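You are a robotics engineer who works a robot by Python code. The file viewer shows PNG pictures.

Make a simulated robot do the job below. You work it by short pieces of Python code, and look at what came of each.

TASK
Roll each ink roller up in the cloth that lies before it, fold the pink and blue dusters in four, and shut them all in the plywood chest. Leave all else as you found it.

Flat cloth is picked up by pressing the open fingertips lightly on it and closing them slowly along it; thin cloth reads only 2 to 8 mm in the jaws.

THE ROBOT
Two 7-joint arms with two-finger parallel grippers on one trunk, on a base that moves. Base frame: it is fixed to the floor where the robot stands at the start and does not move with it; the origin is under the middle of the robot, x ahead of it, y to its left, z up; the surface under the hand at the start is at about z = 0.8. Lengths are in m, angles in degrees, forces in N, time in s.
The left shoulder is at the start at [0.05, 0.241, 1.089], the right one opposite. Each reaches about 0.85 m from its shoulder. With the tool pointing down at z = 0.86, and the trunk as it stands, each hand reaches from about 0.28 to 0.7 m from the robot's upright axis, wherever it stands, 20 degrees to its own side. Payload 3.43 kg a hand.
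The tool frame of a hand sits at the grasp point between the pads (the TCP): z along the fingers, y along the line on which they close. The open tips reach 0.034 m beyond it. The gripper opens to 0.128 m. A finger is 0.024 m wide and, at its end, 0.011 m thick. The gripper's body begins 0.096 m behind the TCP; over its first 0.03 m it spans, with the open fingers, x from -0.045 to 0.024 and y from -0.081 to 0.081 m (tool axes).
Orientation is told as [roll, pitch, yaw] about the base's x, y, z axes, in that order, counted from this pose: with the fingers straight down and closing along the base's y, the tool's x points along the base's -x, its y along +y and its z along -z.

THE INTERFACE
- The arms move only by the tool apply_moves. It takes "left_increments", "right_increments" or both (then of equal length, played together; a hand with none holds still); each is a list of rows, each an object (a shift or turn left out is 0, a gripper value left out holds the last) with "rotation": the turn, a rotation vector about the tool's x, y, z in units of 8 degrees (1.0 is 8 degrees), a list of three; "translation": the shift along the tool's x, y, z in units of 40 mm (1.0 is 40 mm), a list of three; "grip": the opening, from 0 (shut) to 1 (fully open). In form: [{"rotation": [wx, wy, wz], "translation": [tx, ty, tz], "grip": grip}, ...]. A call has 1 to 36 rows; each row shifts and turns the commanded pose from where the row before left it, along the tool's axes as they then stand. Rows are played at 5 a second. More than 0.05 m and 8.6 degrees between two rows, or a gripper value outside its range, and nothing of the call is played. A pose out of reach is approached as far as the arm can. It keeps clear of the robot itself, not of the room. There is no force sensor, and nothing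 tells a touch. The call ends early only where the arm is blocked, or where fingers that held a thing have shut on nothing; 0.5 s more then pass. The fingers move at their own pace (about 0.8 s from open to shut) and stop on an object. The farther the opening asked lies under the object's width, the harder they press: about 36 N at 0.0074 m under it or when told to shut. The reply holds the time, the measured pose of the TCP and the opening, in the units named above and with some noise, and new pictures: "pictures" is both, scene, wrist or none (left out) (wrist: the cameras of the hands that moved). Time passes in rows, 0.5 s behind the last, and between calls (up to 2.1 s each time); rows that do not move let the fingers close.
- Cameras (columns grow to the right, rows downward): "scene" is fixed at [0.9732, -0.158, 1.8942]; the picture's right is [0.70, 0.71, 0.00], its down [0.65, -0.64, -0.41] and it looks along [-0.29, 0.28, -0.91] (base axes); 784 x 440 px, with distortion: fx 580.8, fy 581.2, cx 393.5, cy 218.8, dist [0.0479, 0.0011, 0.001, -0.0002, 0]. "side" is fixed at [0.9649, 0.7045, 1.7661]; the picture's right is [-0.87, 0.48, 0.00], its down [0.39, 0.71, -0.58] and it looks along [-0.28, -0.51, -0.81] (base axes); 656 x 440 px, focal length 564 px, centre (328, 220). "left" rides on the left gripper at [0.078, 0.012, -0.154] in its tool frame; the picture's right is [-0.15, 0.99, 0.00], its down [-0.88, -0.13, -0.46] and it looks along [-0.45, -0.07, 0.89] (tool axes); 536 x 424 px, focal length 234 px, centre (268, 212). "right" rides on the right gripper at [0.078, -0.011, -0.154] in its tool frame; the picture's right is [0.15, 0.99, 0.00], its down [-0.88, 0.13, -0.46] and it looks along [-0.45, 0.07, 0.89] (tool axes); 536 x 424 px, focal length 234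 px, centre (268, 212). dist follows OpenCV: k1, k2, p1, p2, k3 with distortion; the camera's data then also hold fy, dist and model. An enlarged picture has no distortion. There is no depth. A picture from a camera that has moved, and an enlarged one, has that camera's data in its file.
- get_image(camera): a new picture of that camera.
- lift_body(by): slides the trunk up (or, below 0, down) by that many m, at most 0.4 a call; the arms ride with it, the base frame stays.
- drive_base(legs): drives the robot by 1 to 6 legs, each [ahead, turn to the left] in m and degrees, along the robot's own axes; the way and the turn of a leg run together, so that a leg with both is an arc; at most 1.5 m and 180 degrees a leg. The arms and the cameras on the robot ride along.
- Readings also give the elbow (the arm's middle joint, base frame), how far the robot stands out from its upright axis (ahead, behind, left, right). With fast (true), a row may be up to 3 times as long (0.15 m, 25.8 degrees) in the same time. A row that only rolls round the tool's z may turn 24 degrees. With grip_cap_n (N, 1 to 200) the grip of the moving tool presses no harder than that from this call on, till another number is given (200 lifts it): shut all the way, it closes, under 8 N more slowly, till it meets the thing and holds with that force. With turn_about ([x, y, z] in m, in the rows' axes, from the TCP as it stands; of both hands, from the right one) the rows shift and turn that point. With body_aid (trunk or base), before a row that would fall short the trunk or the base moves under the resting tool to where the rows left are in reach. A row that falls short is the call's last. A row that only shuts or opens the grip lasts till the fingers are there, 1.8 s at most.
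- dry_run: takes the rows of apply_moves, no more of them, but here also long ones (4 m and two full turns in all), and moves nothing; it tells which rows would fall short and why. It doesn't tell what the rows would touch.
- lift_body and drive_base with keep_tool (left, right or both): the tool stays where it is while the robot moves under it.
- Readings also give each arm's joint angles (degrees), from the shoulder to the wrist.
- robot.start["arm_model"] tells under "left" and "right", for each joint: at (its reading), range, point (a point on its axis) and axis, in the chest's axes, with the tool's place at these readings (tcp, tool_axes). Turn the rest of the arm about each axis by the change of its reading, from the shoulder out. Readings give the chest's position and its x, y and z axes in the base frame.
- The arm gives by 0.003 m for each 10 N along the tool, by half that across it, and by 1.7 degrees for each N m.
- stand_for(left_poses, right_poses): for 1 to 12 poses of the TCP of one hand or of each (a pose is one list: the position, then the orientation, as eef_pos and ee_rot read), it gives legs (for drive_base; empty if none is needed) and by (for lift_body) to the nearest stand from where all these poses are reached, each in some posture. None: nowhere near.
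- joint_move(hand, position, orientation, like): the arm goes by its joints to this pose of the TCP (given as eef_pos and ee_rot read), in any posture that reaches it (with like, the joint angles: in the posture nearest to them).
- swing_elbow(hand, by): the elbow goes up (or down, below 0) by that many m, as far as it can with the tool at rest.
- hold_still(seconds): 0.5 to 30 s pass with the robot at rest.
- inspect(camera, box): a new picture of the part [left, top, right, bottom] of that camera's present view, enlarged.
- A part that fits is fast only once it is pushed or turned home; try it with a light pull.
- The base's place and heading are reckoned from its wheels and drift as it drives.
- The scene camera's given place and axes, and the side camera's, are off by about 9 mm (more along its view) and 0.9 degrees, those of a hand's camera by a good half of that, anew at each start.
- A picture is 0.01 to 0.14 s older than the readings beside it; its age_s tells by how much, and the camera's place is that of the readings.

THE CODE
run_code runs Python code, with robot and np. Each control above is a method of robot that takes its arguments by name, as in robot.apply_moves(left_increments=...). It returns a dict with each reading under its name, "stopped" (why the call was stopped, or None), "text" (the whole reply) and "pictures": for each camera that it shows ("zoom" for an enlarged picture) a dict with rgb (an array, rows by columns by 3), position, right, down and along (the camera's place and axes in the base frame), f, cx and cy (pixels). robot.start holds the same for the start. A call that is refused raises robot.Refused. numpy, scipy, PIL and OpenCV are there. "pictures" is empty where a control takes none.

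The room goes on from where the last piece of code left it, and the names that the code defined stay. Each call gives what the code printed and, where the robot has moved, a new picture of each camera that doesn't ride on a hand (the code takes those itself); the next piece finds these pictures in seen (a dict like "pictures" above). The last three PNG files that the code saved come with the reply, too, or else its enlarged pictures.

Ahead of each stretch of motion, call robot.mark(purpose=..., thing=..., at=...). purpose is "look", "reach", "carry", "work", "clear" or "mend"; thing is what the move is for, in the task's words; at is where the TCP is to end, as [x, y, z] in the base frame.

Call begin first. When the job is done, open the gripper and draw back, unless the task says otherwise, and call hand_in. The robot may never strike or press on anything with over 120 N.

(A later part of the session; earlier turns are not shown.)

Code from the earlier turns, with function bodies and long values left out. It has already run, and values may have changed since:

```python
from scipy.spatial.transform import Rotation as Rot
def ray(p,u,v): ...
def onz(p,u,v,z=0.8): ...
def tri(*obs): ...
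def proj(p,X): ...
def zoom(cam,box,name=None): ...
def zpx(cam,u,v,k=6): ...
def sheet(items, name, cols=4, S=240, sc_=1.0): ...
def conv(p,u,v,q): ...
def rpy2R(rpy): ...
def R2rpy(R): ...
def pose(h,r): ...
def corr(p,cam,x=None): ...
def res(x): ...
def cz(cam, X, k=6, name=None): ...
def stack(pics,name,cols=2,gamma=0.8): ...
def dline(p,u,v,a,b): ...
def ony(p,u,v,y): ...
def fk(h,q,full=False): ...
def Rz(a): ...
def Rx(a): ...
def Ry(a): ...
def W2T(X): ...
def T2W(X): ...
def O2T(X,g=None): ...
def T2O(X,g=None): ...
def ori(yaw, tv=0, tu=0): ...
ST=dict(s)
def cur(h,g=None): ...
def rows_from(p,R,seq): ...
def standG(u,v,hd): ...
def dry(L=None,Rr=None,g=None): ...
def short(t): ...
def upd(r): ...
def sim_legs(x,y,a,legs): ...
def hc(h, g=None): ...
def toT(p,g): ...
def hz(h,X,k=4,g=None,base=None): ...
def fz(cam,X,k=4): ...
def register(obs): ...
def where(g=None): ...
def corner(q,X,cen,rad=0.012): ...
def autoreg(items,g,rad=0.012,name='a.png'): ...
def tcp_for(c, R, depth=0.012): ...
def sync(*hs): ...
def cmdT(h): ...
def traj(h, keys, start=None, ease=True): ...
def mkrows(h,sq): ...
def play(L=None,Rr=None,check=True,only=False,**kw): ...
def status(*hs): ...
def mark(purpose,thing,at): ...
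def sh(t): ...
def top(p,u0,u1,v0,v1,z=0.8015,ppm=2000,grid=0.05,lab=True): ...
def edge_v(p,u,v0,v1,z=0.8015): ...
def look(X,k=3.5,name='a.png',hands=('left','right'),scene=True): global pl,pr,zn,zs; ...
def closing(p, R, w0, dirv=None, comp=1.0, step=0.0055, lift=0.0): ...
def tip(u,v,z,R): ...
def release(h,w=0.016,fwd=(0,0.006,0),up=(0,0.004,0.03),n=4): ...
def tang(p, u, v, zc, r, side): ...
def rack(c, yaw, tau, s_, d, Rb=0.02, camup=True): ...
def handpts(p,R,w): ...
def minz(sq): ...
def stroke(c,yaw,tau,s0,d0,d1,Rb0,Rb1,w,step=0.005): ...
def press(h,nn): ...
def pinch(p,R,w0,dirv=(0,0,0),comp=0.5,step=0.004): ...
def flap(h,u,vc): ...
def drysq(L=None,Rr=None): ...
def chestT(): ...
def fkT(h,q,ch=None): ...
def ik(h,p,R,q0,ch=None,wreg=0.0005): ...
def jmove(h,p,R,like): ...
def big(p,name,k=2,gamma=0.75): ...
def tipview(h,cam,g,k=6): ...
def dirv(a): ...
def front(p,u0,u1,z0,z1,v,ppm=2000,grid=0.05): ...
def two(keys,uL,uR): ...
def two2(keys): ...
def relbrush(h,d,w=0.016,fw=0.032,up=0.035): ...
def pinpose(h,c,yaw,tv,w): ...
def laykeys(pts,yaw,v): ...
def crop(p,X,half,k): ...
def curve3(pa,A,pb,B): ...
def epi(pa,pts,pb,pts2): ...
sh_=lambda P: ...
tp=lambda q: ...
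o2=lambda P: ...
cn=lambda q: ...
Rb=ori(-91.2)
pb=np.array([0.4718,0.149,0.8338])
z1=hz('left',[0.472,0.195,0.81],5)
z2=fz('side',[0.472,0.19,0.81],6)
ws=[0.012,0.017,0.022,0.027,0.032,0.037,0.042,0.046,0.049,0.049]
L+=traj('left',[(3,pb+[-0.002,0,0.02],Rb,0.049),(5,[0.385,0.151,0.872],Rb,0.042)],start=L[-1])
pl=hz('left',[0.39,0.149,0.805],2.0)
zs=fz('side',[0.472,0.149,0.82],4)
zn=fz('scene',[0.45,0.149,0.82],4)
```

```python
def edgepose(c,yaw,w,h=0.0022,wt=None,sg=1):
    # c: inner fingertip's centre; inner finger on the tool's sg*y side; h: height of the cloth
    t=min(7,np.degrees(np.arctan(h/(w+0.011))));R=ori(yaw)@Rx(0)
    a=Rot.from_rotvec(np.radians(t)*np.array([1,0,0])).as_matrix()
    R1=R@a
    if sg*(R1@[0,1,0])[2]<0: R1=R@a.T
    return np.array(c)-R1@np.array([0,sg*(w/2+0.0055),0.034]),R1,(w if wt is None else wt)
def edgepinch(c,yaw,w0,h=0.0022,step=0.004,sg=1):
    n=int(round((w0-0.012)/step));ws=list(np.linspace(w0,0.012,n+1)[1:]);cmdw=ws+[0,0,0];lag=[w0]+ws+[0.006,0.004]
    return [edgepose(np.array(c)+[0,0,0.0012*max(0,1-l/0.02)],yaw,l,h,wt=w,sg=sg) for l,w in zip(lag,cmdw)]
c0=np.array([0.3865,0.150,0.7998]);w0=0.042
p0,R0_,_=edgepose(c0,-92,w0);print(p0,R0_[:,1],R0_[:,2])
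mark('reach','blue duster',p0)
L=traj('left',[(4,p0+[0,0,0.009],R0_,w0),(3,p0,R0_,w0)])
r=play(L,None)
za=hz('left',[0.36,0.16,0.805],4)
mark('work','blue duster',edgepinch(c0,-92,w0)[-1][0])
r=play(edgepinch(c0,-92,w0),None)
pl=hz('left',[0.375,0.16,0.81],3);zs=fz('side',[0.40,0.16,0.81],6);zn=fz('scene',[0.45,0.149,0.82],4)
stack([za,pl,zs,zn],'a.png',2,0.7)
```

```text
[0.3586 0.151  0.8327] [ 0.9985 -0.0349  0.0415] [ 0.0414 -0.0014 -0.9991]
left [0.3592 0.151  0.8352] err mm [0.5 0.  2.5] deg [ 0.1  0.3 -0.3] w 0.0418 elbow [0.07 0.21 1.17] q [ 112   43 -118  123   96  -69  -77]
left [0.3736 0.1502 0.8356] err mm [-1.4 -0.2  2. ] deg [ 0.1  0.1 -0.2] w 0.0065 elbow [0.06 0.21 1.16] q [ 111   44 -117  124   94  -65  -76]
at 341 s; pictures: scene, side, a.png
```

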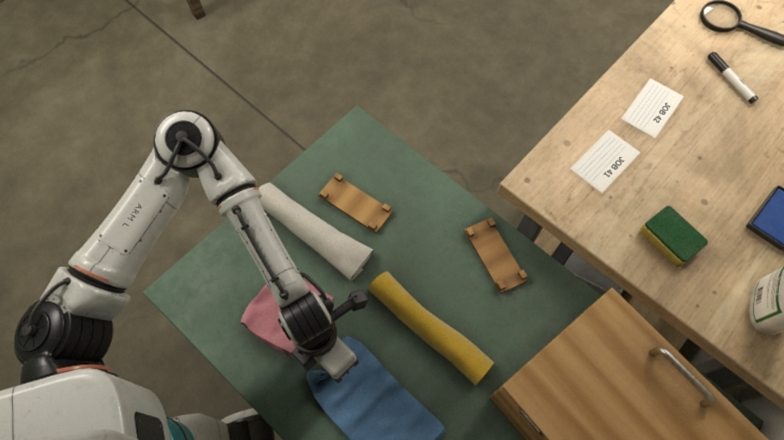

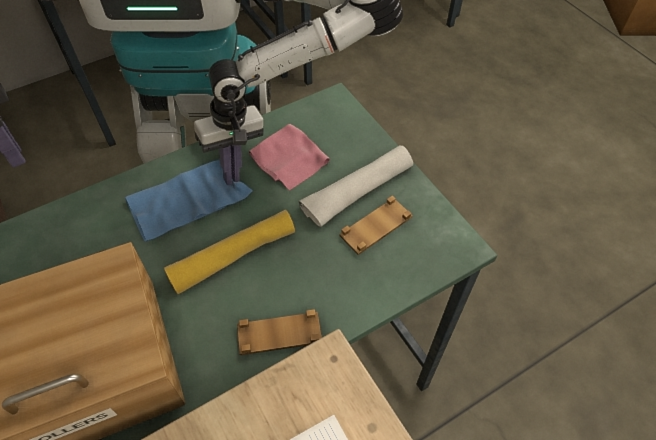

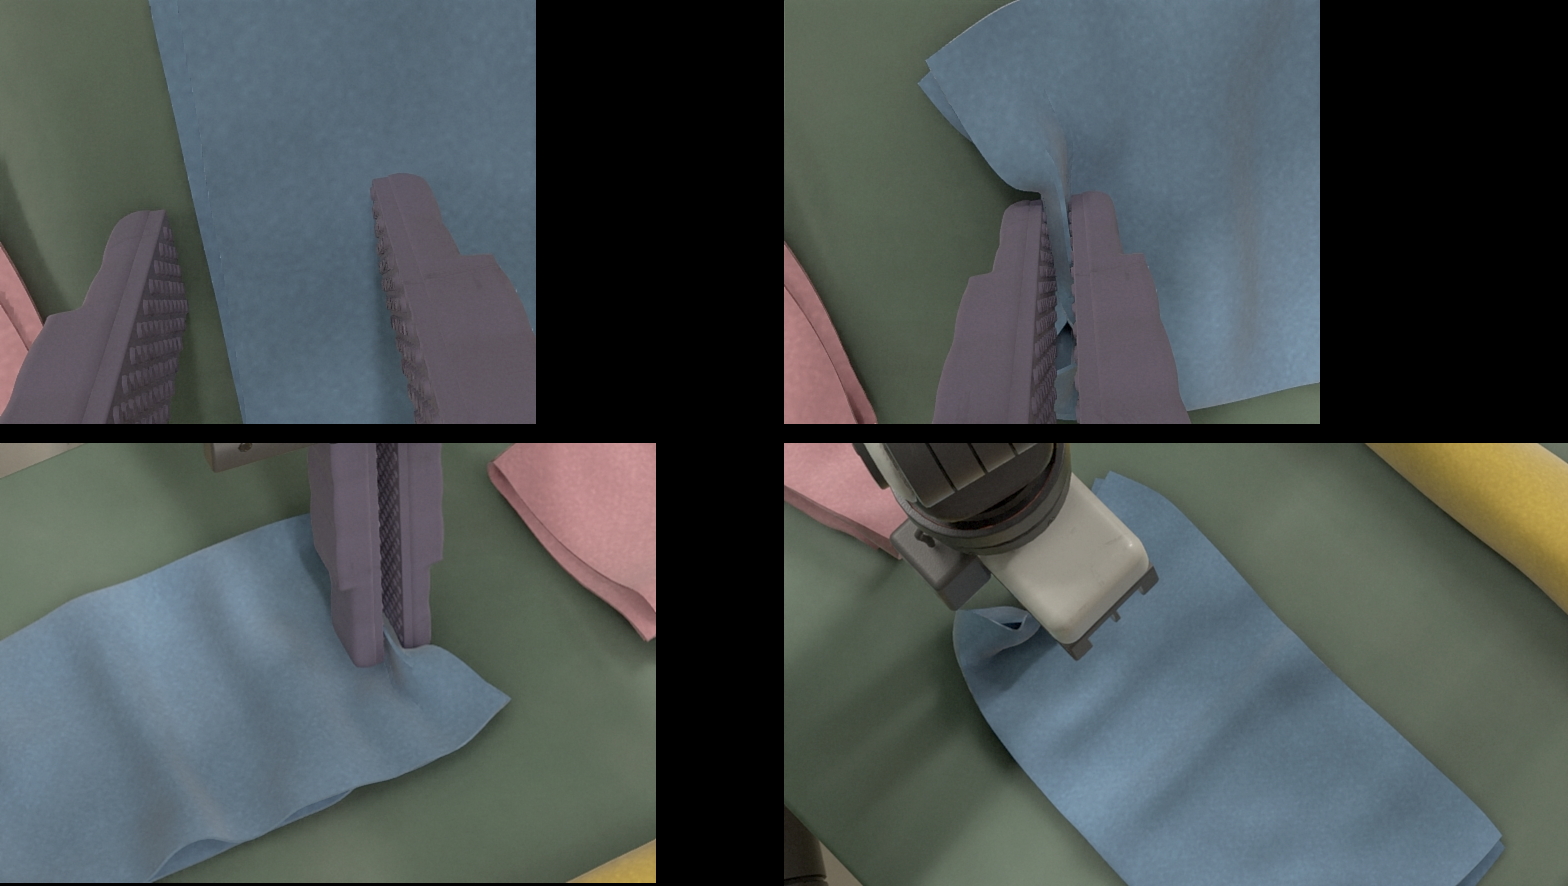

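```python
L=traj('left',laykeys([(3,0.383,0.835,8),(4,0.42,0.872,12),(4,0.48,0.885,17)],-91.5,0.149))
mark('work','blue duster',L[-1][0])
r=play(L,None)
pl=hz('left',[0.47,0.16,0.85],1.8);zs=fz('side',[0.50,0.15,0.84],5);zn=fz('scene',[0.48,0.149,0.84],4);pr=hz('right',[0.5,0.15,0.85],2)
stack([pl,zs,zn,pr],'a.png',2,0.7)
```

```text
left [0.4705 0.1489 0.9178] err mm [ 0.4 -0.1  0.3] deg [ 0.2 -0.1 -0.3] w 0.0046 elbow [0.11 0.2  1.19] q [ 115   35 -108  114  102  -63  -76]
at 343 s; pictures: scene, side, a.png
```

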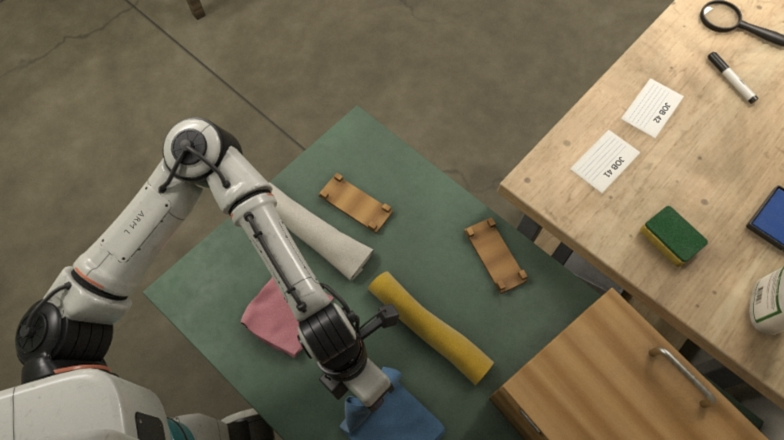

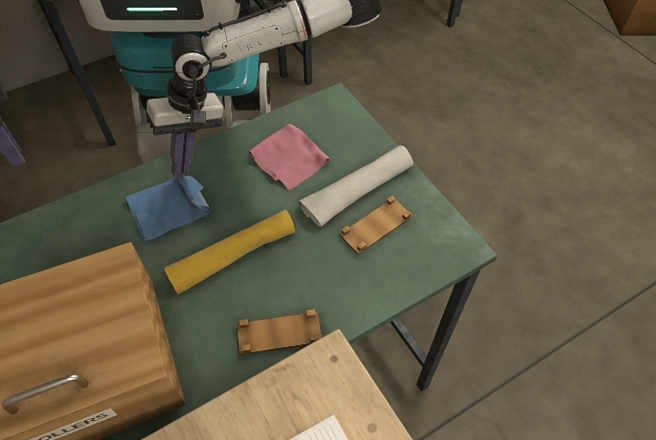

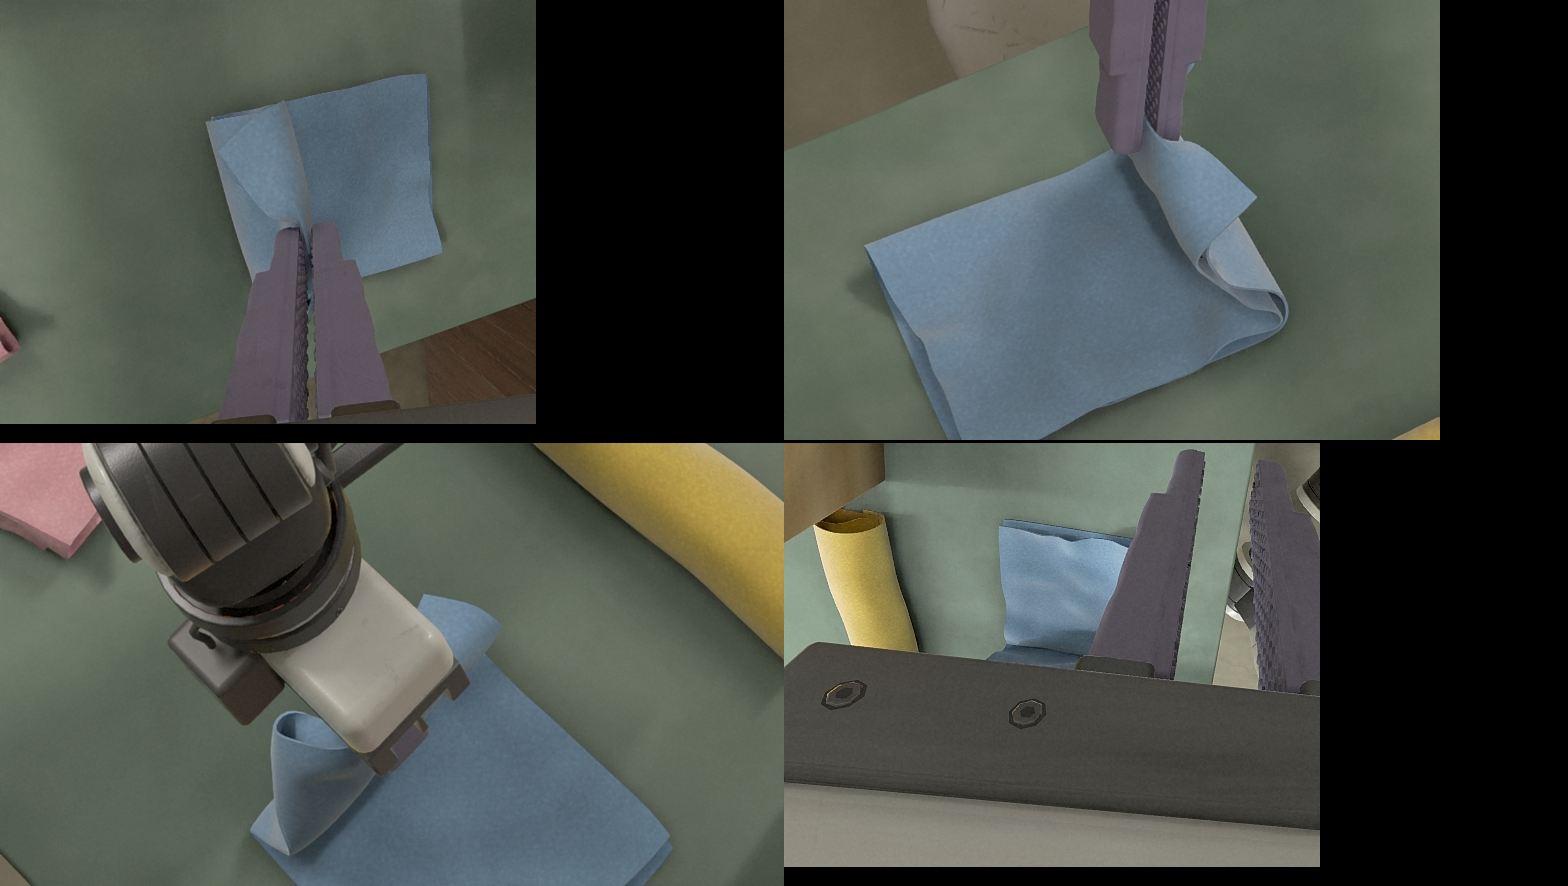

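```python
L=traj('left',laykeys([(4,0.528,0.862,20),(4,0.553,0.828,22)],-91.5,0.148))
mark('work','blue duster',L[-1][0])
r=play(L,None)
pl=hz('left',[0.54,0.16,0.82],2);zs=fz('side',[0.53,0.15,0.82],6);zn=fz('scene',[0.5,0.149,0.82],4)
stack([pl,zs,top(zs,0.4,0.65,0.04,0.25,z=0.805),top(zn,0.4,0.65,0.04,0.25,z=0.805)],'a.png',2,0.7)
```

```text
left [0.5406 0.147  0.859 ] err mm [ 0.3 -1.  -0.5] deg [ 0.1  0.3 -0.3] w 0.0046 elbow [0.17 0.21 1.16] q [ 106   25 -111  105   93  -53  -72]
at 346 s; pictures: scene, side, a.png
```

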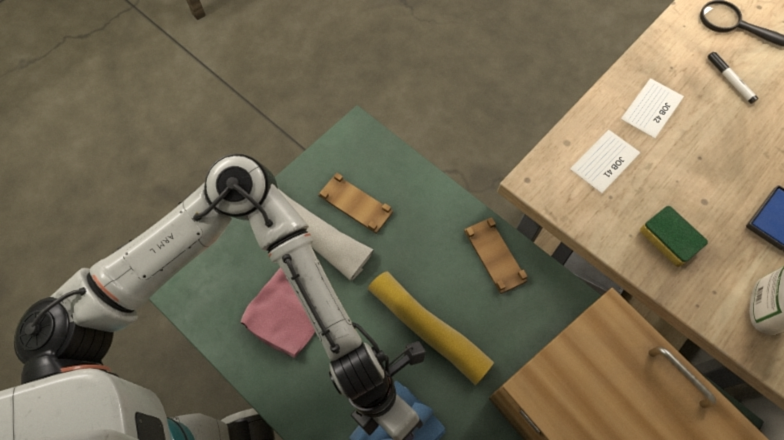

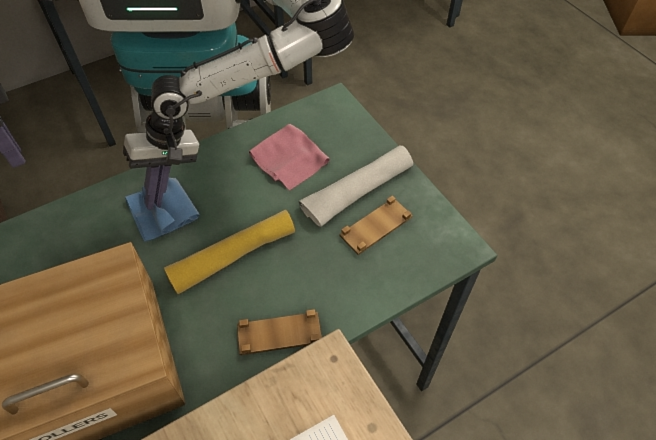

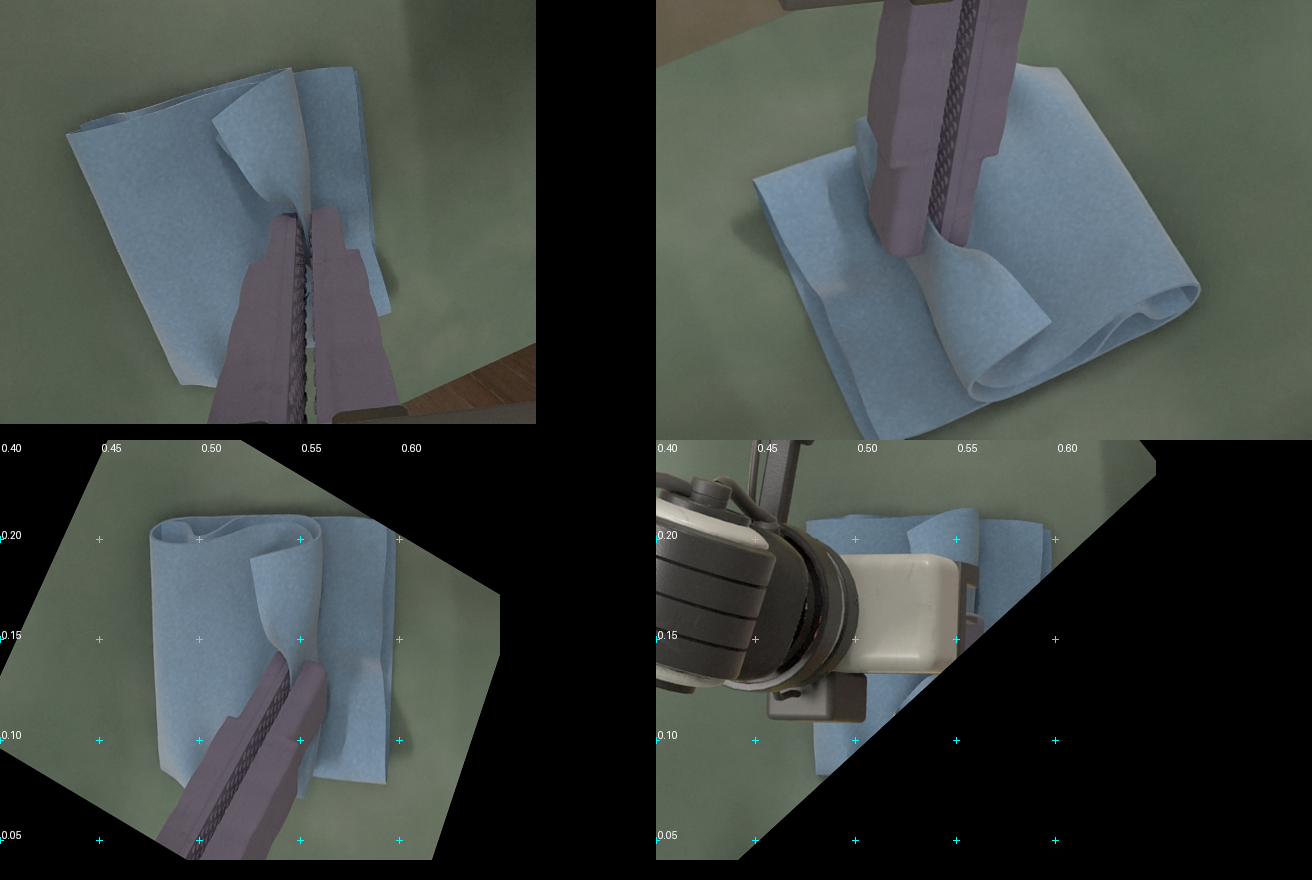

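```python
def fpose(c,R,w,wt=None): return np.array(c)-R@np.array([0,w/2,0.034]),R,(w if wt is None else wt)
c1=np.array([0.555,0.148,0.829])
L=[fpose(c1,ori(-91.5,0,t),l,w) for t,l,w in [(22,0.005,0.012),(20,0.01,0.018),(18,0.016,0.026),(16,0.024,0.034),(14,0.032,0.04),(13,0.04,0.04)]]
mark('work','blue duster',L[-1][0])
r=play(L,None)
pl=hz('left',[0.54,0.16,0.82],2);zs=fz('side',[0.53,0.15,0.82],6);zn=fz('scene',[0.5,0.149,0.82],4)
stack([pl,zs,top(zs,0.4,0.65,0.04,0.25,z=0.805),top(zn,0.4,0.65,0.04,0.25,z=0.805)],'a.png',2,0.7)
```

```text
left [0.5283 0.1476 0.8576] err mm [ 0.4 -0.9 -0. ] deg [ 0.1  0.2 -0.3] w 0.0396 elbow [0.19 0.21 1.17] q [ 107   21 -110  101  100  -61  -75]
at 348 s; pictures: scene, side, a.png
```

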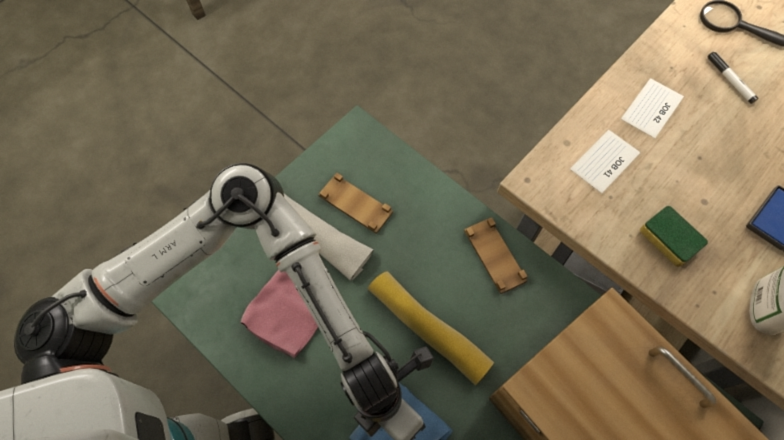

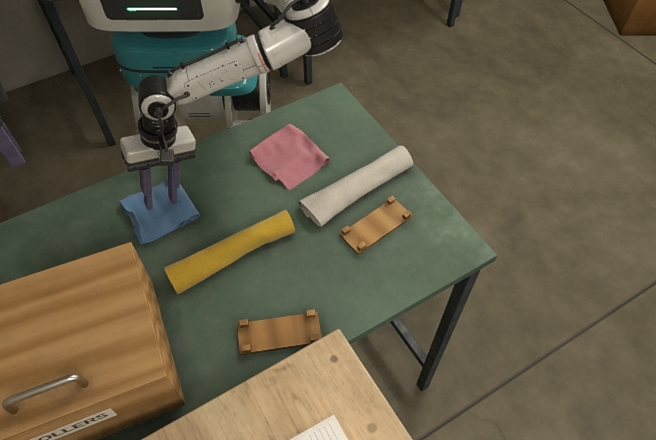

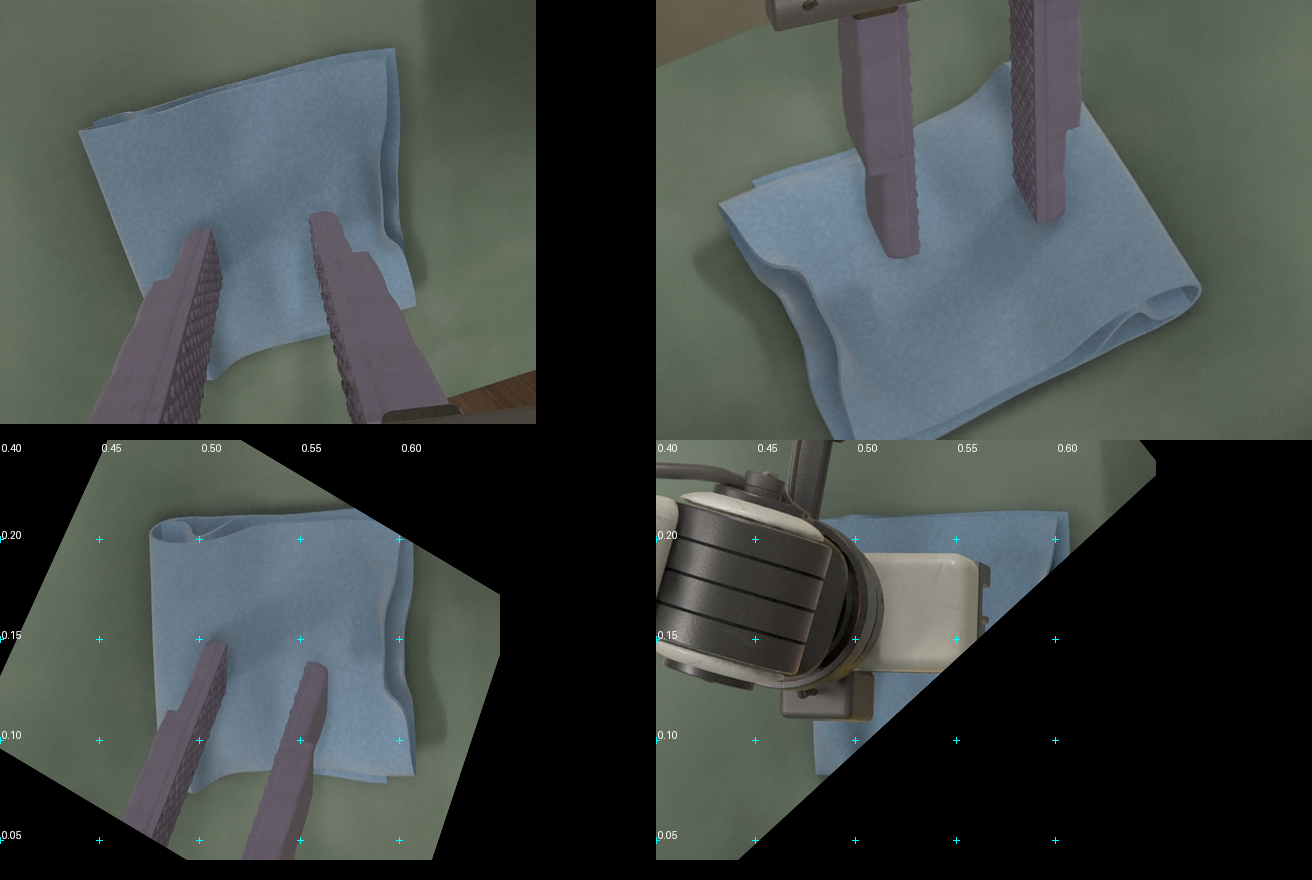

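```python
print({k:v for k,v in ST.items() if 'stand' in k or 'robot' in k or 'chest' in k})
zs=fz('side',[0.62,-0.75,0.5],2);pr=hc('right')
stack([zs,pr],'a.png',2,0.6)
ps=fz('side',[0.5,0.2,0.8],1.0)
for px in [(112,145),(45,0),(283,75),(307,82),(205,95)]:
    print(px,onz(ps,*px,0.0).round(2),onz(ps,*px,0.5).round(2),onz(ps,*px,0.8).round(2))
```

```text
{'robot x, y, heading': [0.694, -0.5086, 62.7], 'stands out': [0.53, 0.28, 0.4, 0.51], 'chest position': [0.6944, -0.5091, 1.0875], 'chest axes': [[0.4535, 0.8912, -0.0001], [-0.8912, 0.4535, 0.0001], [0.0002, 0.0001, 1.0]]}
(112, 145) [ 0.54 -0.93  0.  ] [ 0.56 -0.4   0.5 ] [ 0.57 -0.09  0.8 ]
(45, 0) [ 0.51 -2.1   0.  ] [ 0.54 -1.24  0.5 ] [ 0.55 -0.73  0.8 ]
(283, 75) [-0.28 -0.95  0.  ] [-0.03 -0.41  0.5 ] [ 0.12 -0.1   0.8 ]
(307, 82) [-0.35 -0.85  0.  ] [-0.09 -0.34  0.5 ] [ 0.08 -0.04  0.8 ]
(205, 95) [ 0.08 -1.01  0.  ] [ 0.23 -0.46  0.5 ] [ 0.32 -0.13  0.8 ]
at 348 s; pictures: a.png
```

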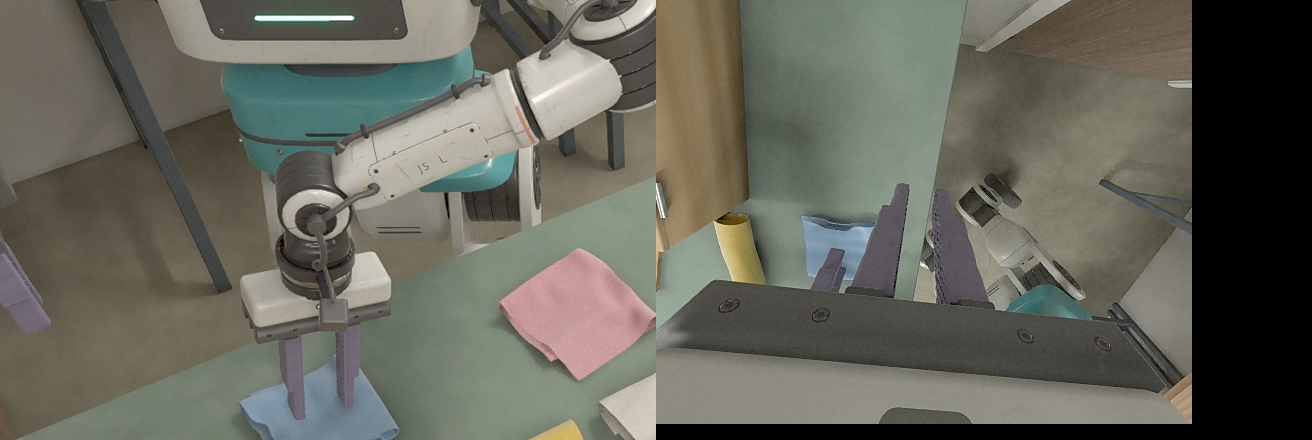

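```python
e1=np.array([0.9903,-0.1389,0]);e2=np.array([0.1389,0.9903,0]);ez=np.array([0,0,1.]);CY=-7.985
C0=np.array([0.6185,0.2998,0])
def CT(a,b,z): return C0+a*e1+b*e2+z*ez
def TC(X): d=np.array(X)-C0;return np.array([d@e1,d@e2,d[2]])
def cori(yaw,tb=0,ta=0): return Rz(CY)@ori(yaw,tb,ta)
HB=TC([0.812,0.498,0.9765]);HG=np.array([-0.0015,0.9328]);print(HB,TC([0.6626,0.2916,0.9341]),TC([0.7021,0.2871,0.9316]))
def lidpt(phi,a=HB[0],b=HB[1],z=HB[2]):
    c,s=np.cos(np.radians(phi)),np.sin(np.radians(phi));x,y=b-HG[0],z-HG[1]
    return CT(a,HG[0]+c*x-s*y,HG[1]+s*x+c*y)
def hpose(phi,tb,ta=0,depth=0.018,w=None):
    R=Rz(CY)@Rx(tb)@ori(0,0,ta);return tcp_for(lidpt(phi),R,depth),R,w
print(sim_legs(*where(),[(-0.04,-54),(0.07,0)]))
g=standG(0.345,-0.268,5)
for ta in (0,15,25):
  for t0,t1 in ((40,70),(45,80)):
    sq=[(tip(0.80,0.40,1.06,cori(0,t0)),cori(0,t0))]+[hpose(p,t0+(t1-t0)*p/100,ta) for p in range(0,121,10)]
    print(ta,t0,t1,sh(dry(sq,None,g)))
```

```text
[0.1641 0.2232 0.9765] [ 0.0448 -0.002   0.9341] [ 0.0846 -0.001   0.9316]
(np.float64(0.34554325967214466), np.float64(-0.2669708655526451), np.float64(5.009045797005967))
0 40 70 every row is in reach
0 45 80 every row is in reach
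15 40 70 every row is in reach
15 45 80 every row is in reach
25 40 70 every row is in reach
25 45 80 every row is in reach
at 348 s; pictures: scene, side
```

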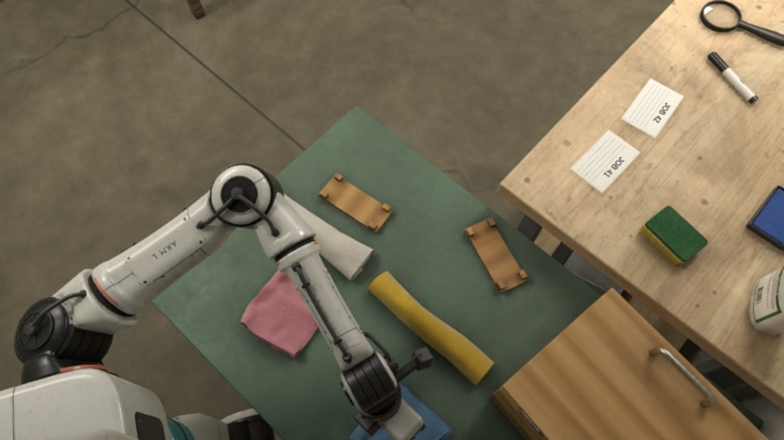

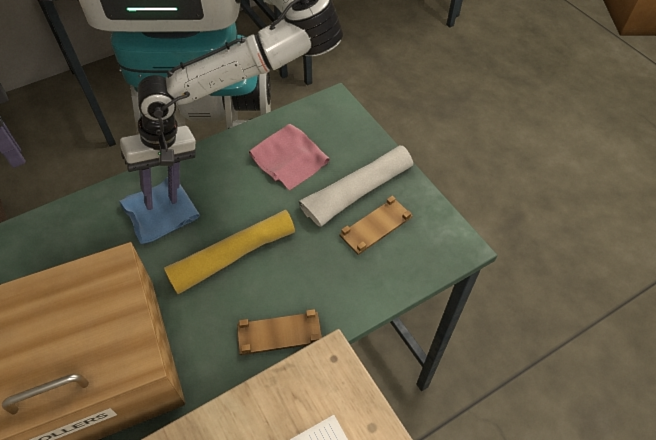

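```python
def gz(u,v,hd,dz=0):
    g=standG(u,v,hd);g['t']=g['t']+[0,0,dz];return g
for (u,v,hd) in ((0.345,-0.268,5),(0.32,-0.27,10)):
 for dz in (0,0.12):
  g=gz(u,v,hd,dz);print('stand',u,v,hd,dz)
  via=(tip(0.5,0.28,1.0,ori(-60)),ori(-60))
  T={'blue':[via,(tip(0.495,0.147,0.80,ori(-90)),ori(-90))],
     'pink':[via,(tip(0.3,0.28,0.95,ori(-80)),ori(-80)),(tip(0.195,0.15,0.80,ori(-80)),ori(-80))],
     'yellow':[via,(tip(0.44,0.32,0.805,ori(0,0,15)),ori(0,0,15))],
     'grey':[via,(tip(0.3,0.3,0.9,ori(0)),ori(0)),(tip(0.135,0.307,0.805,ori(5,0,15)),ori(5,0,15))],
     'dusterL':[via,(tip(*CT(0.0,0.1,1.06),cori(-90,0,10)),cori(-90,0,10)),(tip(*CT(0.17,0.1,0.95),cori(-90,0,15)),cori(-90,0,15)),(tip(*CT(0.06,0.09,0.83),cori(-90,0,0)),cori(-90,0,0))],
     'dusterR':[via,(tip(*CT(0.0,0.1,1.06),cori(-90,0,10)),cori(-90,0,10)),(tip(*CT(0.29,0.1,0.93),cori(-90,0,35)),cori(-90,0,35)),(tip(*CT(0.21,0.09,0.83),cori(-90,0,20)),cori(-90,0,20))],
     'bundleF':[via,(tip(*CT(0.0,0.17,1.02),cori(0,0,15)),cori(0,0,15)),(tip(*CT(0.15,0.2,1.0),cori(0,12,18)),cori(0,12,18)),(tip(*CT(0.15,0.21,0.815),cori(0,12,18)),cori(0,12,18))]}
  for k,sq in T.items(): print('  ',k,sh(dry(sq,None,g))[:170])
```

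```text
stand 0.345 -0.268 5 0
   blue left hand would fall short: row 2 (row 2: joint 4 at its end (1 is at the shoulder); short by 0.034 m and 4.0 degrees; the last pose is in reach with the trunk moved by 0
   pink left hand would fall short: row 2, 3 (row 2: joint 2, 6 at its end (1 is at the shoulder); short by 0.038 m and 4.0 degrees)
   yellow every row is in reach
   grey left hand would fall short: row 2, 3 (row 2: joint 2, 6 at its end (1 is at the shoulder); short by 0.034 m and 9.0 degrees)
   dusterL every row is in reach
   dusterR every row is in reach
   bundleF every row is in reach
stand 0.345 -0.268 5 0.12
   blue every row is in reach
   pink left hand would fall short: row 2, 3 (row 2: joint 2, 6 at its end (1 is at the shoulder); short by 0.067 m and 6.0 degrees)
   yellow every row is in reach
   grey left hand would fall short: row 2 (row 2: joint 2 at its end (1 is at the shoulder); short by 0.073 m and 19.0 degrees)
   dusterL every row is in reach
   dusterR every row is in reach
   bundleF every row is in reach
stand 0.32 -0.27 10 0
   blue every row is in reach
   pink left hand would fall short: row 3 (row 3: joint 2, 6 at its end (1 is at the shoulder); short by 0.183 m and 0.0 degrees; the last pose is in reach with the trunk moved b
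   yellow every row is in reach
   grey left hand would fall short: row 3 (row 3: joint 2, 6 at its end (1 is at the shoulder); short by 0.16 m and 13.0 degrees)
   dusterL every row is in reach
   dusterR every row is in reach
   bundleF left hand would fall short: row 3, 4 (row 3: joint 1, 5 at its end (1 is at the shoulder); short by 0.01 m and 1.0 degrees)
stand 0.32 -0.27 10 0.12
   blue every row is in reach
   pink left hand would fall short: row 3 (row 3: joint 2 at its end (1 is at the shoulder); short by 0.223 m and 0.0 degrees)
   yellow every row is in reach
   grey every row is in reach
   dusterL every row is in reach
   dusterR every row is in reach
   bundleF left hand would fall short: row 4 (row 4: the arm is stretched; short by 0.027 m and 0.0 degrees; the last pose is in reach with the trunk moved by -0.05 m)
at 348 s; pictures: scene, side
```

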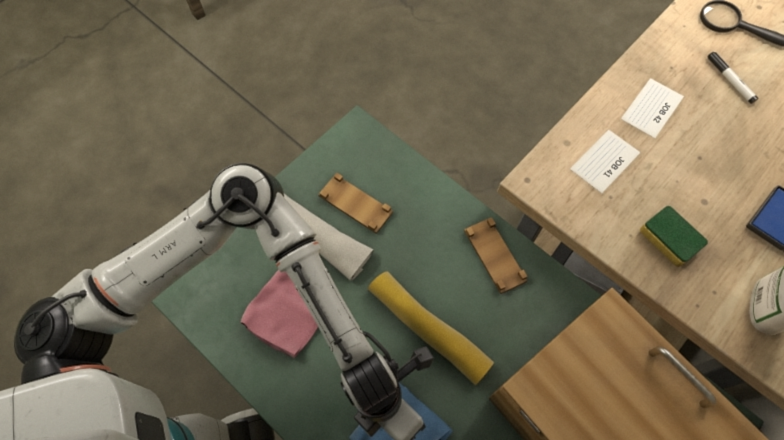

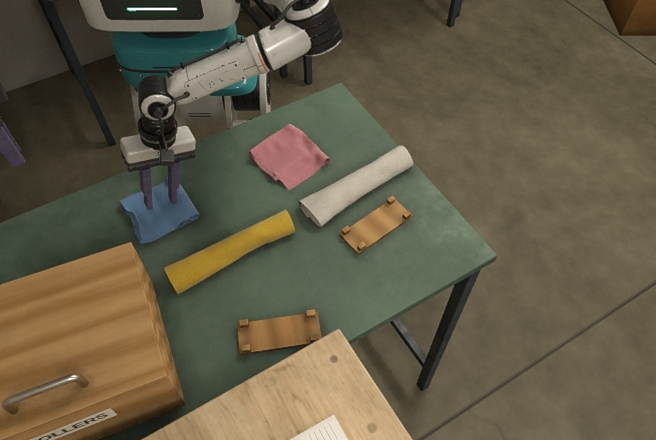

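```python
def tests(g,names=None):
  via=(tip(0.5,0.28,1.0,ori(-60)),ori(-60))
  T={'blue':[via,(tip(0.495,0.147,0.80,ori(-90)),ori(-90))],
     'pink':[via,(tip(0.3,0.28,0.95,ori(-80)),ori(-80)),(tip(0.195,0.15,0.80,ori(-80)),ori(-80))],
     'yellow':[via,(tip(0.44,0.32,0.805,ori(0,10,18)),ori(0,10,18))],
     'grey':[via,(tip(0.3,0.33,0.9,ori(0,10,10)),ori(0,10,10)),(tip(0.135,0.307,0.805,ori(5,10,18)),ori(5,10,18))],
     'dusterL':[via,(tip(*CT(0.0,0.1,1.06),cori(-90,0,10)),cori(-90,0,10)),(tip(*CT(0.17,0.1,0.95),cori(-90,0,15)),cori(-90,0,15)),(tip(*CT(0.06,0.09,0.83),cori(-90,0,0)),cori(-90,0,0))],
     'dusterR':[via,(tip(*CT(0.0,0.1,1.06),cori(-90,0,10)),cori(-90,0,10)),(tip(*CT(0.29,0.1,0.93),cori(-90,0,35)),cori(-90,0,35)),(tip(*CT(0.21,0.09,0.83),cori(-90,0,20)),cori(-90,0,20))],
     'bundleF':[via,(tip(*CT(0.0,0.17,1.02),cori(0,0,15)),cori(0,0,15)),(tip(*CT(0.15,0.2,1.0),cori(0,12,18)),cori(0,12,18)),(tip(*CT(0.15,0.21,0.815),cori(0,12,18)),cori(0,12,18))],
     'lid':[(tip(0.80,0.40,1.06,cori(0,45)),cori(0,45))]+[hpose(p,45+30*p/100,10) for p in range(0,121,10)]}
  for k,sq in T.items():
      t=sh(dry(sq,None,g))
      if 'every' not in t: print('  ',k,t[:170])
for hd in (28,35,42,50):
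  for us in (0.37,0.40):
    a=np.radians(hd);y=-0.038-0.1*np.sin(a)-0.21*np.cos(a);x=us-0.05*np.cos(a)+0.241*np.sin(a)
    for dz in (0,0.06):
      print('stand',round(x,3),round(y,3),hd,dz,'shoulder',us,round(y+0.05*np.sin(a)+0.241*np.cos(a),3));tests(gz(x,y,hd,dz))
```

```text
stand 0.439 -0.27 28 0 shoulder 0.37 -0.034
   blue left hand would fall short: row 1, 2 (row 1: joint 1, 6 at its end (1 is at the shoulder); short by 0.019 m and 2.0 degrees; the last pose is in reach with the trunk move
   pink left hand would fall short: row 1, 2, 3 (row 1: joint 1, 6 at its end (1 is at the shoulder); short by 0.019 m and 2.0 degrees)
   yellow left hand would fall short: row 1, 2 (row 1: joint 1, 6 at its end (1 is at the shoulder); short by 0.019 m and 2.0 degrees)
   grey left hand would fall short: row 1, 2, 3 (row 1: joint 1, 6 at its end (1 is at the shoulder); short by 0.019 m and 2.0 degrees)
   dusterL left hand would fall short: row 1 (row 1: joint 1, 6 at its end (1 is at the shoulder); short by 0.019 m and 2.0 degrees)
   dusterR left hand would fall short: row 1 (row 1: joint 1, 6 at its end (1 is at the shoulder); short by 0.019 m and 2.0 degrees)
   bundleF left hand would fall short: row 1 (row 1: joint 1, 6 at its end (1 is at the shoulder); short by 0.019 m and 2.0 degrees)
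stand 0.439 -0.27 28 0.06 shoulder 0.37 -0.034
   pink left hand would fall short: row 3 (row 3: joint 2 at its end (1 is at the shoulder); short by 0.143 m and 0.0 degrees)
stand 0.469 -0.27 28 0 shoulder 0.4 -0.034
   blue left hand would fall short: row 1, 2 (row 1: joint 1, 6 at its end (1 is at the shoulder); short by 0.059 m and 7.0 degrees; the last pose is in reach with the trunk move
   pink left hand would fall short: row 1, 2, 3 (row 1: joint 1, 6 at its end (1 is at the shoulder); short by 0.059 m and 7.0 degrees)
   yellow left hand would fall short: row 1, 2 (row 1: joint 1, 6 at its end (1 is at the shoulder); short by 0.059 m and 7.0 degrees)
   grey left hand would fall short: row 1, 2, 3 (row 1: joint 1, 6 at its end (1 is at the shoulder); short by 0.059 m and 7.0 degrees)
   dusterL left hand would fall short: row 1, 2 (row 1: joint 1, 6 at its end (1 is at the shoulder); short by 0.059 m and 7.0 degrees)
   dusterR left hand would fall short: row 1, 2 (row 1: joint 1, 6 at its end (1 is at the shoulder); short by 0.059 m and 7.0 degrees)
   bundleF left hand would fall short: row 1, 2 (row 1: joint 1, 6 at its end (1 is at the shoulder); short by 0.059 m and 7.0 degrees)
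stand 0.469 -0.27 28 0.06 shoulder 0.4 -0.034
   blue left hand would fall short: row 2 (row 2: joint 4 at its end (1 is at the shoulder); short by 0.024 m and 3.0 degrees; the last pose is in reach with the trunk moved by 0
   pink left hand would fall short: row 3 (row 3: joint 2 at its end (1 is at the shoulder); short by 0.163 m and 0.0 degrees)
stand 0.467 -0.267 35 0 shoulder 0.37 -0.041
   pink left hand would fall short: row 2, 3 (row 2: joint 1, 6 at its end (1 is at the shoulder); short by 0.18 m and 17.0 degrees)
   grey left hand would fall short: row 2, 3 (row 2: joint 1, 6 at its end (1 is at the shoulder); short by 0.203 m and 54.0 degrees)
stand 0.467 -0.267 35 0.06 shoulder 0.37 -0.041
   pink left hand would fall short: row 3 (row 3: joint 2 at its end (1 is at the shoulder); short by 0.089 m and 0.0 degrees)
stand 0.497 -0.267 35 0 shoulder 0.4 -0.041
   blue left hand would fall short: row 1, 2 (row 1: joint 1, 6 at its end (1 is at the shoulder); short by 0.008 m and 1.0 degrees; the last pose is in reach with the trunk move
   pink left hand would fall short: row 1, 2, 3 (row 1: joint 1, 6 at its end (1 is at the shoulder); short by 0.008 m and 1.0 degrees)
   yellow left hand would fall short: row 1, 2 (row 1: joint 1, 6 at its end (1 is at the shoulder); short by 0.008 m and 1.0 degrees)
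   grey left hand would fall short: row 1, 2, 3 (row 1: joint 1, 6 at its end (1 is at the shoulder); short by 0.008 m and 1.0 degrees)
   dusterL left hand would fall short: row 1 (row 1: joint 1, 6 at its end (1 is at the shoulder); short by 0.008 m and 1.0 degrees)
   dusterR left hand would fall short: row 1 (row 1: joint 1, 6 at its end (1 is at the shoulder); short by 0.008 m and 1.0 degrees)
   bundleF left hand would fall short: row 1 (row 1: joint 1, 6 at its end (1 is at the shoulder); short by 0.008 m and 1.0 degrees)
stand 0.497 -0.267 35 0.06 shoulder 0.4 -0.041
   pink left hand would fall short: row 3 (row 3: joint 2 at its end (1 is at the shoulder); short by 0.12 m and 0.0 degrees)
stand 0.494 -0.261 42 0 shoulder 0.37 -0.048
   pink left hand would fall short: row 2, 3 (row 2: joint 1, 6 at its end (1 is at the shoulder); short by 0.138 m and 13.0 degrees)
stand 0.494 -0.261 42 0.06 shoulder 0.37 -0.048
stand 0.524 -0.261 42 0 shoulder 0.4 -0.048
   blue left hand would fall short: row 2 (row 2: joint 4 at its end (1 is at the shoulder); short by 0.013 m and 2.0 degrees; the last pose is in reach with the trunk moved by 0
   pink left hand would fall short: row 2, 3 (row 2: joint 1, 6 at its end (1 is at the shoulder); short by 0.17 m and 16.0 degrees)
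   grey left hand would fall short: row 2, 3 (row 2: joint 1, 6 at its end (1 is at the shoulder); short by 0.191 m and 51.0 degrees)
stand 0.524 -0.261 42 0.06 shoulder 0.4 -0.048
stand 0.522 -0.25 50 0 shoulder 0.37 -0.056
   pink left hand would fall short: row 2, 3 (row 2: joint 6 at its end (1 is at the shoulder); short by 0.089 m and 9.0 degrees)
   bundleF left hand would fall short: row 3 (row 3: the arm is stretched; short by 0.019 m and 2.0 degrees)
stand 0.522 -0.25 50 0.06 shoulder 0.37 -0.056
stand 0.552 -0.25 50 0 shoulder 0.4 -0.056
   pink left hand would fall short: row 2, 3 (row 2: joint 1, 6 at its end (1 is at the shoulder); short by 0.119 m and 12.0 degrees)
stand 0.552 -0.25 50 0.06 shoulder 0.4 -0.056
at 348 s; pictures: scene, side
```

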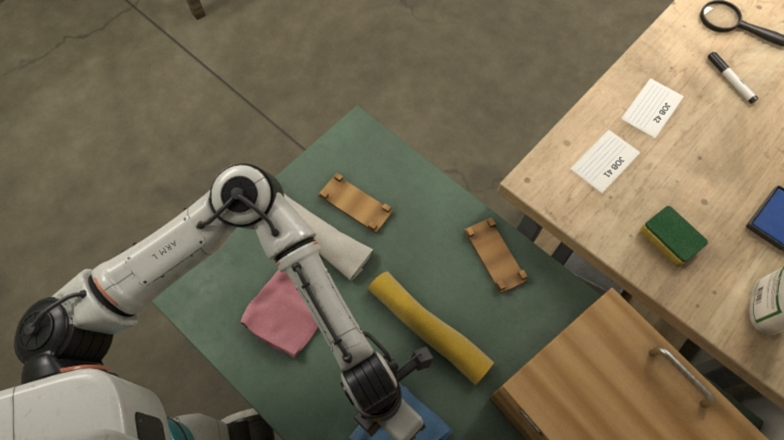

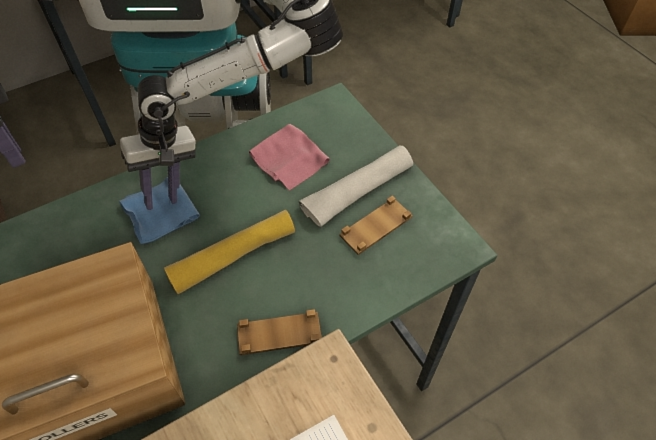

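```python
RW=cori(0,28,5)
L=traj('left',[(4,tip(0.535,0.152,0.885,ori(-85,0,11)),ori(-85,0,11),0.036),(8,tip(0.545,0.25,0.99,cori(-40,12,8)),cori(-40,12,8),0.03),(8,tip(0.57,0.37,1.04,RW),RW,0.027)])
Rr=traj('right',[(6,[0.755,-0.14,0.93],ori(160),0.02),(7,[0.72,-0.29,0.70],ori(125),0.02),(7,[0.68,-0.35,0.47],ori(90),0.02)])
print(drysq(L,Rr))
q=np.array(ST['right joint angles'] if 'right joint angles' in ST else [0]*7);print(ST.keys())
```

```text
right hand would fall short: row 11 (row 11: joint 4 at its end (1 is at the shoulder); short by 0.044 m and 5.0 degrees)
dict_keys(['stopped', 'text', 'clock', 'left_eef_pos', 'left_ee_rot', 'left_width', 'left_joint angles', 'left_elbow', 'right_eef_pos', 'right_ee_rot', 'right_width', 'right_joint angles', 'right_elbow', 'trunk travel left (down, up)', 'robot x, y, heading', 'stands out', 'chest position', 'chest axes', 'pictures', 'arm_model', 'cut short', "left joints allow a turn about the tool's z of", "right joints allow a turn about the tool's z of"])
at 348 s; pictures: scene, side
```

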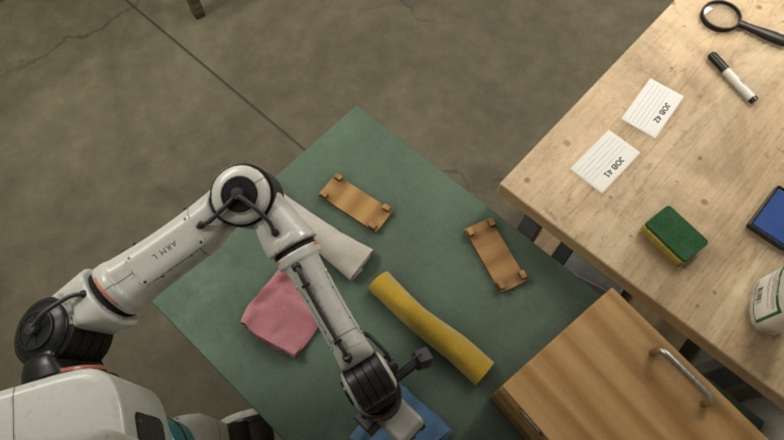

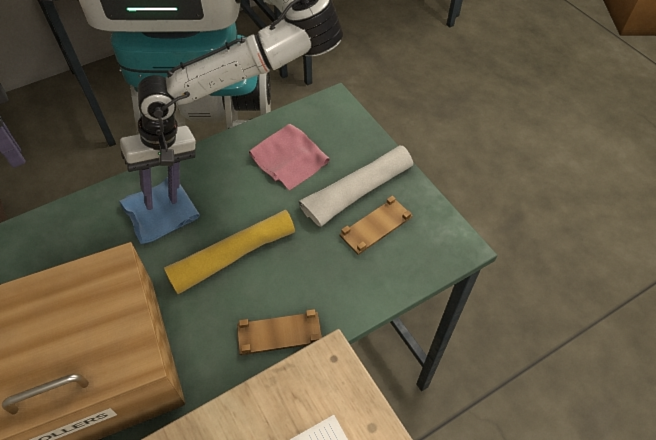

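```python
Rr=traj('right',[(6,[0.765,-0.12,0.94],ori(162),0.02),(7,[0.765,-0.19,0.70],ori(130),0.02),(8,[0.68,-0.35,0.46],ori(90),0.02)])
print(drysq(L,Rr))
def simq(h,sq,q=None,ch=None):
    q=np.array(ST[h+'_joint angles'],float) if q is None else q;out=[]
    for p,R,w in sq:
        q,e=ik(h,p,R,q,ch);out.append((q,fkT(h,q,ch)[2][3],e))
    return out
for q,el,e in simq('right',Rr)[2::3]: print(q.round(),el.round(2),round(e,2))
```

```text
every row is in reach
[ 120.   58. -103.  110.  109.  -97.  -62.] [ 0.84 -0.33  1.17] 0.0
[ 121.   75. -106.  124.  104.  -97.  -54.] [ 0.84 -0.41  1.13] 0.0
[ 113.   84. -113.  131.   91.  -88.  -43.] [ 0.83 -0.45  1.1 ] 0.0
[  99.   85. -125.  130.   73.  -69.  -28.] [ 0.83 -0.45  1.08] 0.0
[  83.   81. -134.  124.   55.  -50.   -4.] [ 0.83 -0.44  1.07] 0.0
[  55.   72. -132.  113.   24.  -36.   41.] [ 0.83 -0.41  1.01] 0.0
[  34.   65. -123.  102.    7.  -33.   67.] [ 0.81 -0.41  0.96] 0.0
at 348 s; pictures: scene, side
```

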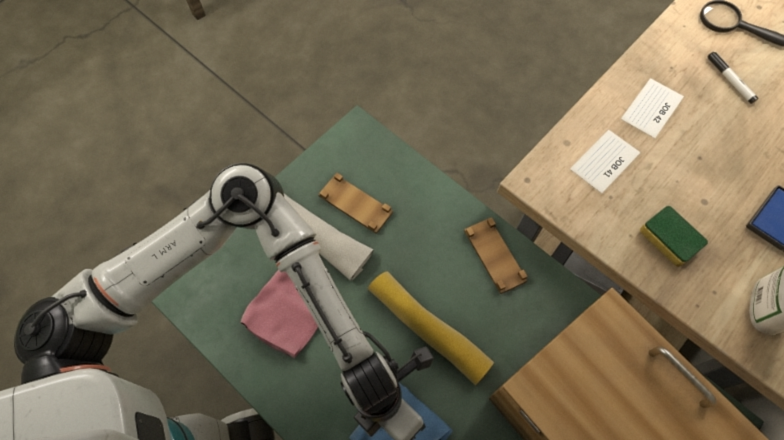

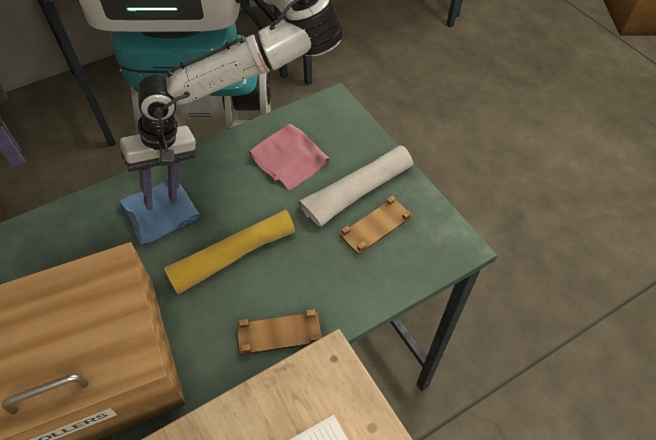

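```python
Rr=traj('right',[(6,[0.765,-0.12,0.94],ori(162),0.02),(7,[0.755,-0.20,0.70],ori(132),0.02),(12,[0.635,-0.425,0.325],ori(95),0.02)])
print(drysq(L,Rr))
for q,el,e in simq('right',Rr)[3::3]: print(q.round(),el.round(2),round(e,2))
mark('clear','blue duster',L[-1][0])
r=play(L,Rr)
print(ST['stands out'],ST['trunk travel left (down, up)'])
```

```text
every row is in reach
[ 121.   64. -104.  115.  108.  -97.  -59.] [ 0.84 -0.36  1.16] 0.0
[ 119.   79. -107.  127.  101.  -96.  -50.] [ 0.84 -0.42  1.12] 0.0
[ 109.   86. -117.  133.   85.  -83.  -38.] [ 0.83 -0.46  1.09] 0.0
[  94.   85. -130.  130.   66.  -63.  -22.] [ 0.83 -0.46  1.08] 0.0
[  75.   78. -137.  122.   43.  -44.    5.] [ 0.84 -0.43  1.05] 0.0
[  43.   66. -128.  105.   14.  -33.   43.] [ 0.82 -0.4   0.98] 0.0
[  17.   53. -114.   82.   -5.  -27.   68.] [ 0.77 -0.41  0.89] 0.0
[   4.   44. -104.   62.  -17.  -20.   81.] [ 0.72 -0.43  0.85] 0.0
left [0.5656 0.3531 1.07  ] err mm [ 0.4 -1.4  0.1] deg [-0.2  0.1 -0.2] w 0.0276 elbow [0.25 0.15 1.25] q [ 123    6 -115   55  104  -78  -21]
right [ 0.6295 -0.4255  0.3216] err mm [-5.5 -0.5 -3.4] deg [0.1 0.5 0.2] w 0.0209 elbow [ 0.71 -0.44  0.85] q [  0  43 -97  61 -15 -18  73]
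[0.69, 0.28, 0.33, 0.5] [-0.259, 0.142]
at 353 s; pictures: scene, side
```

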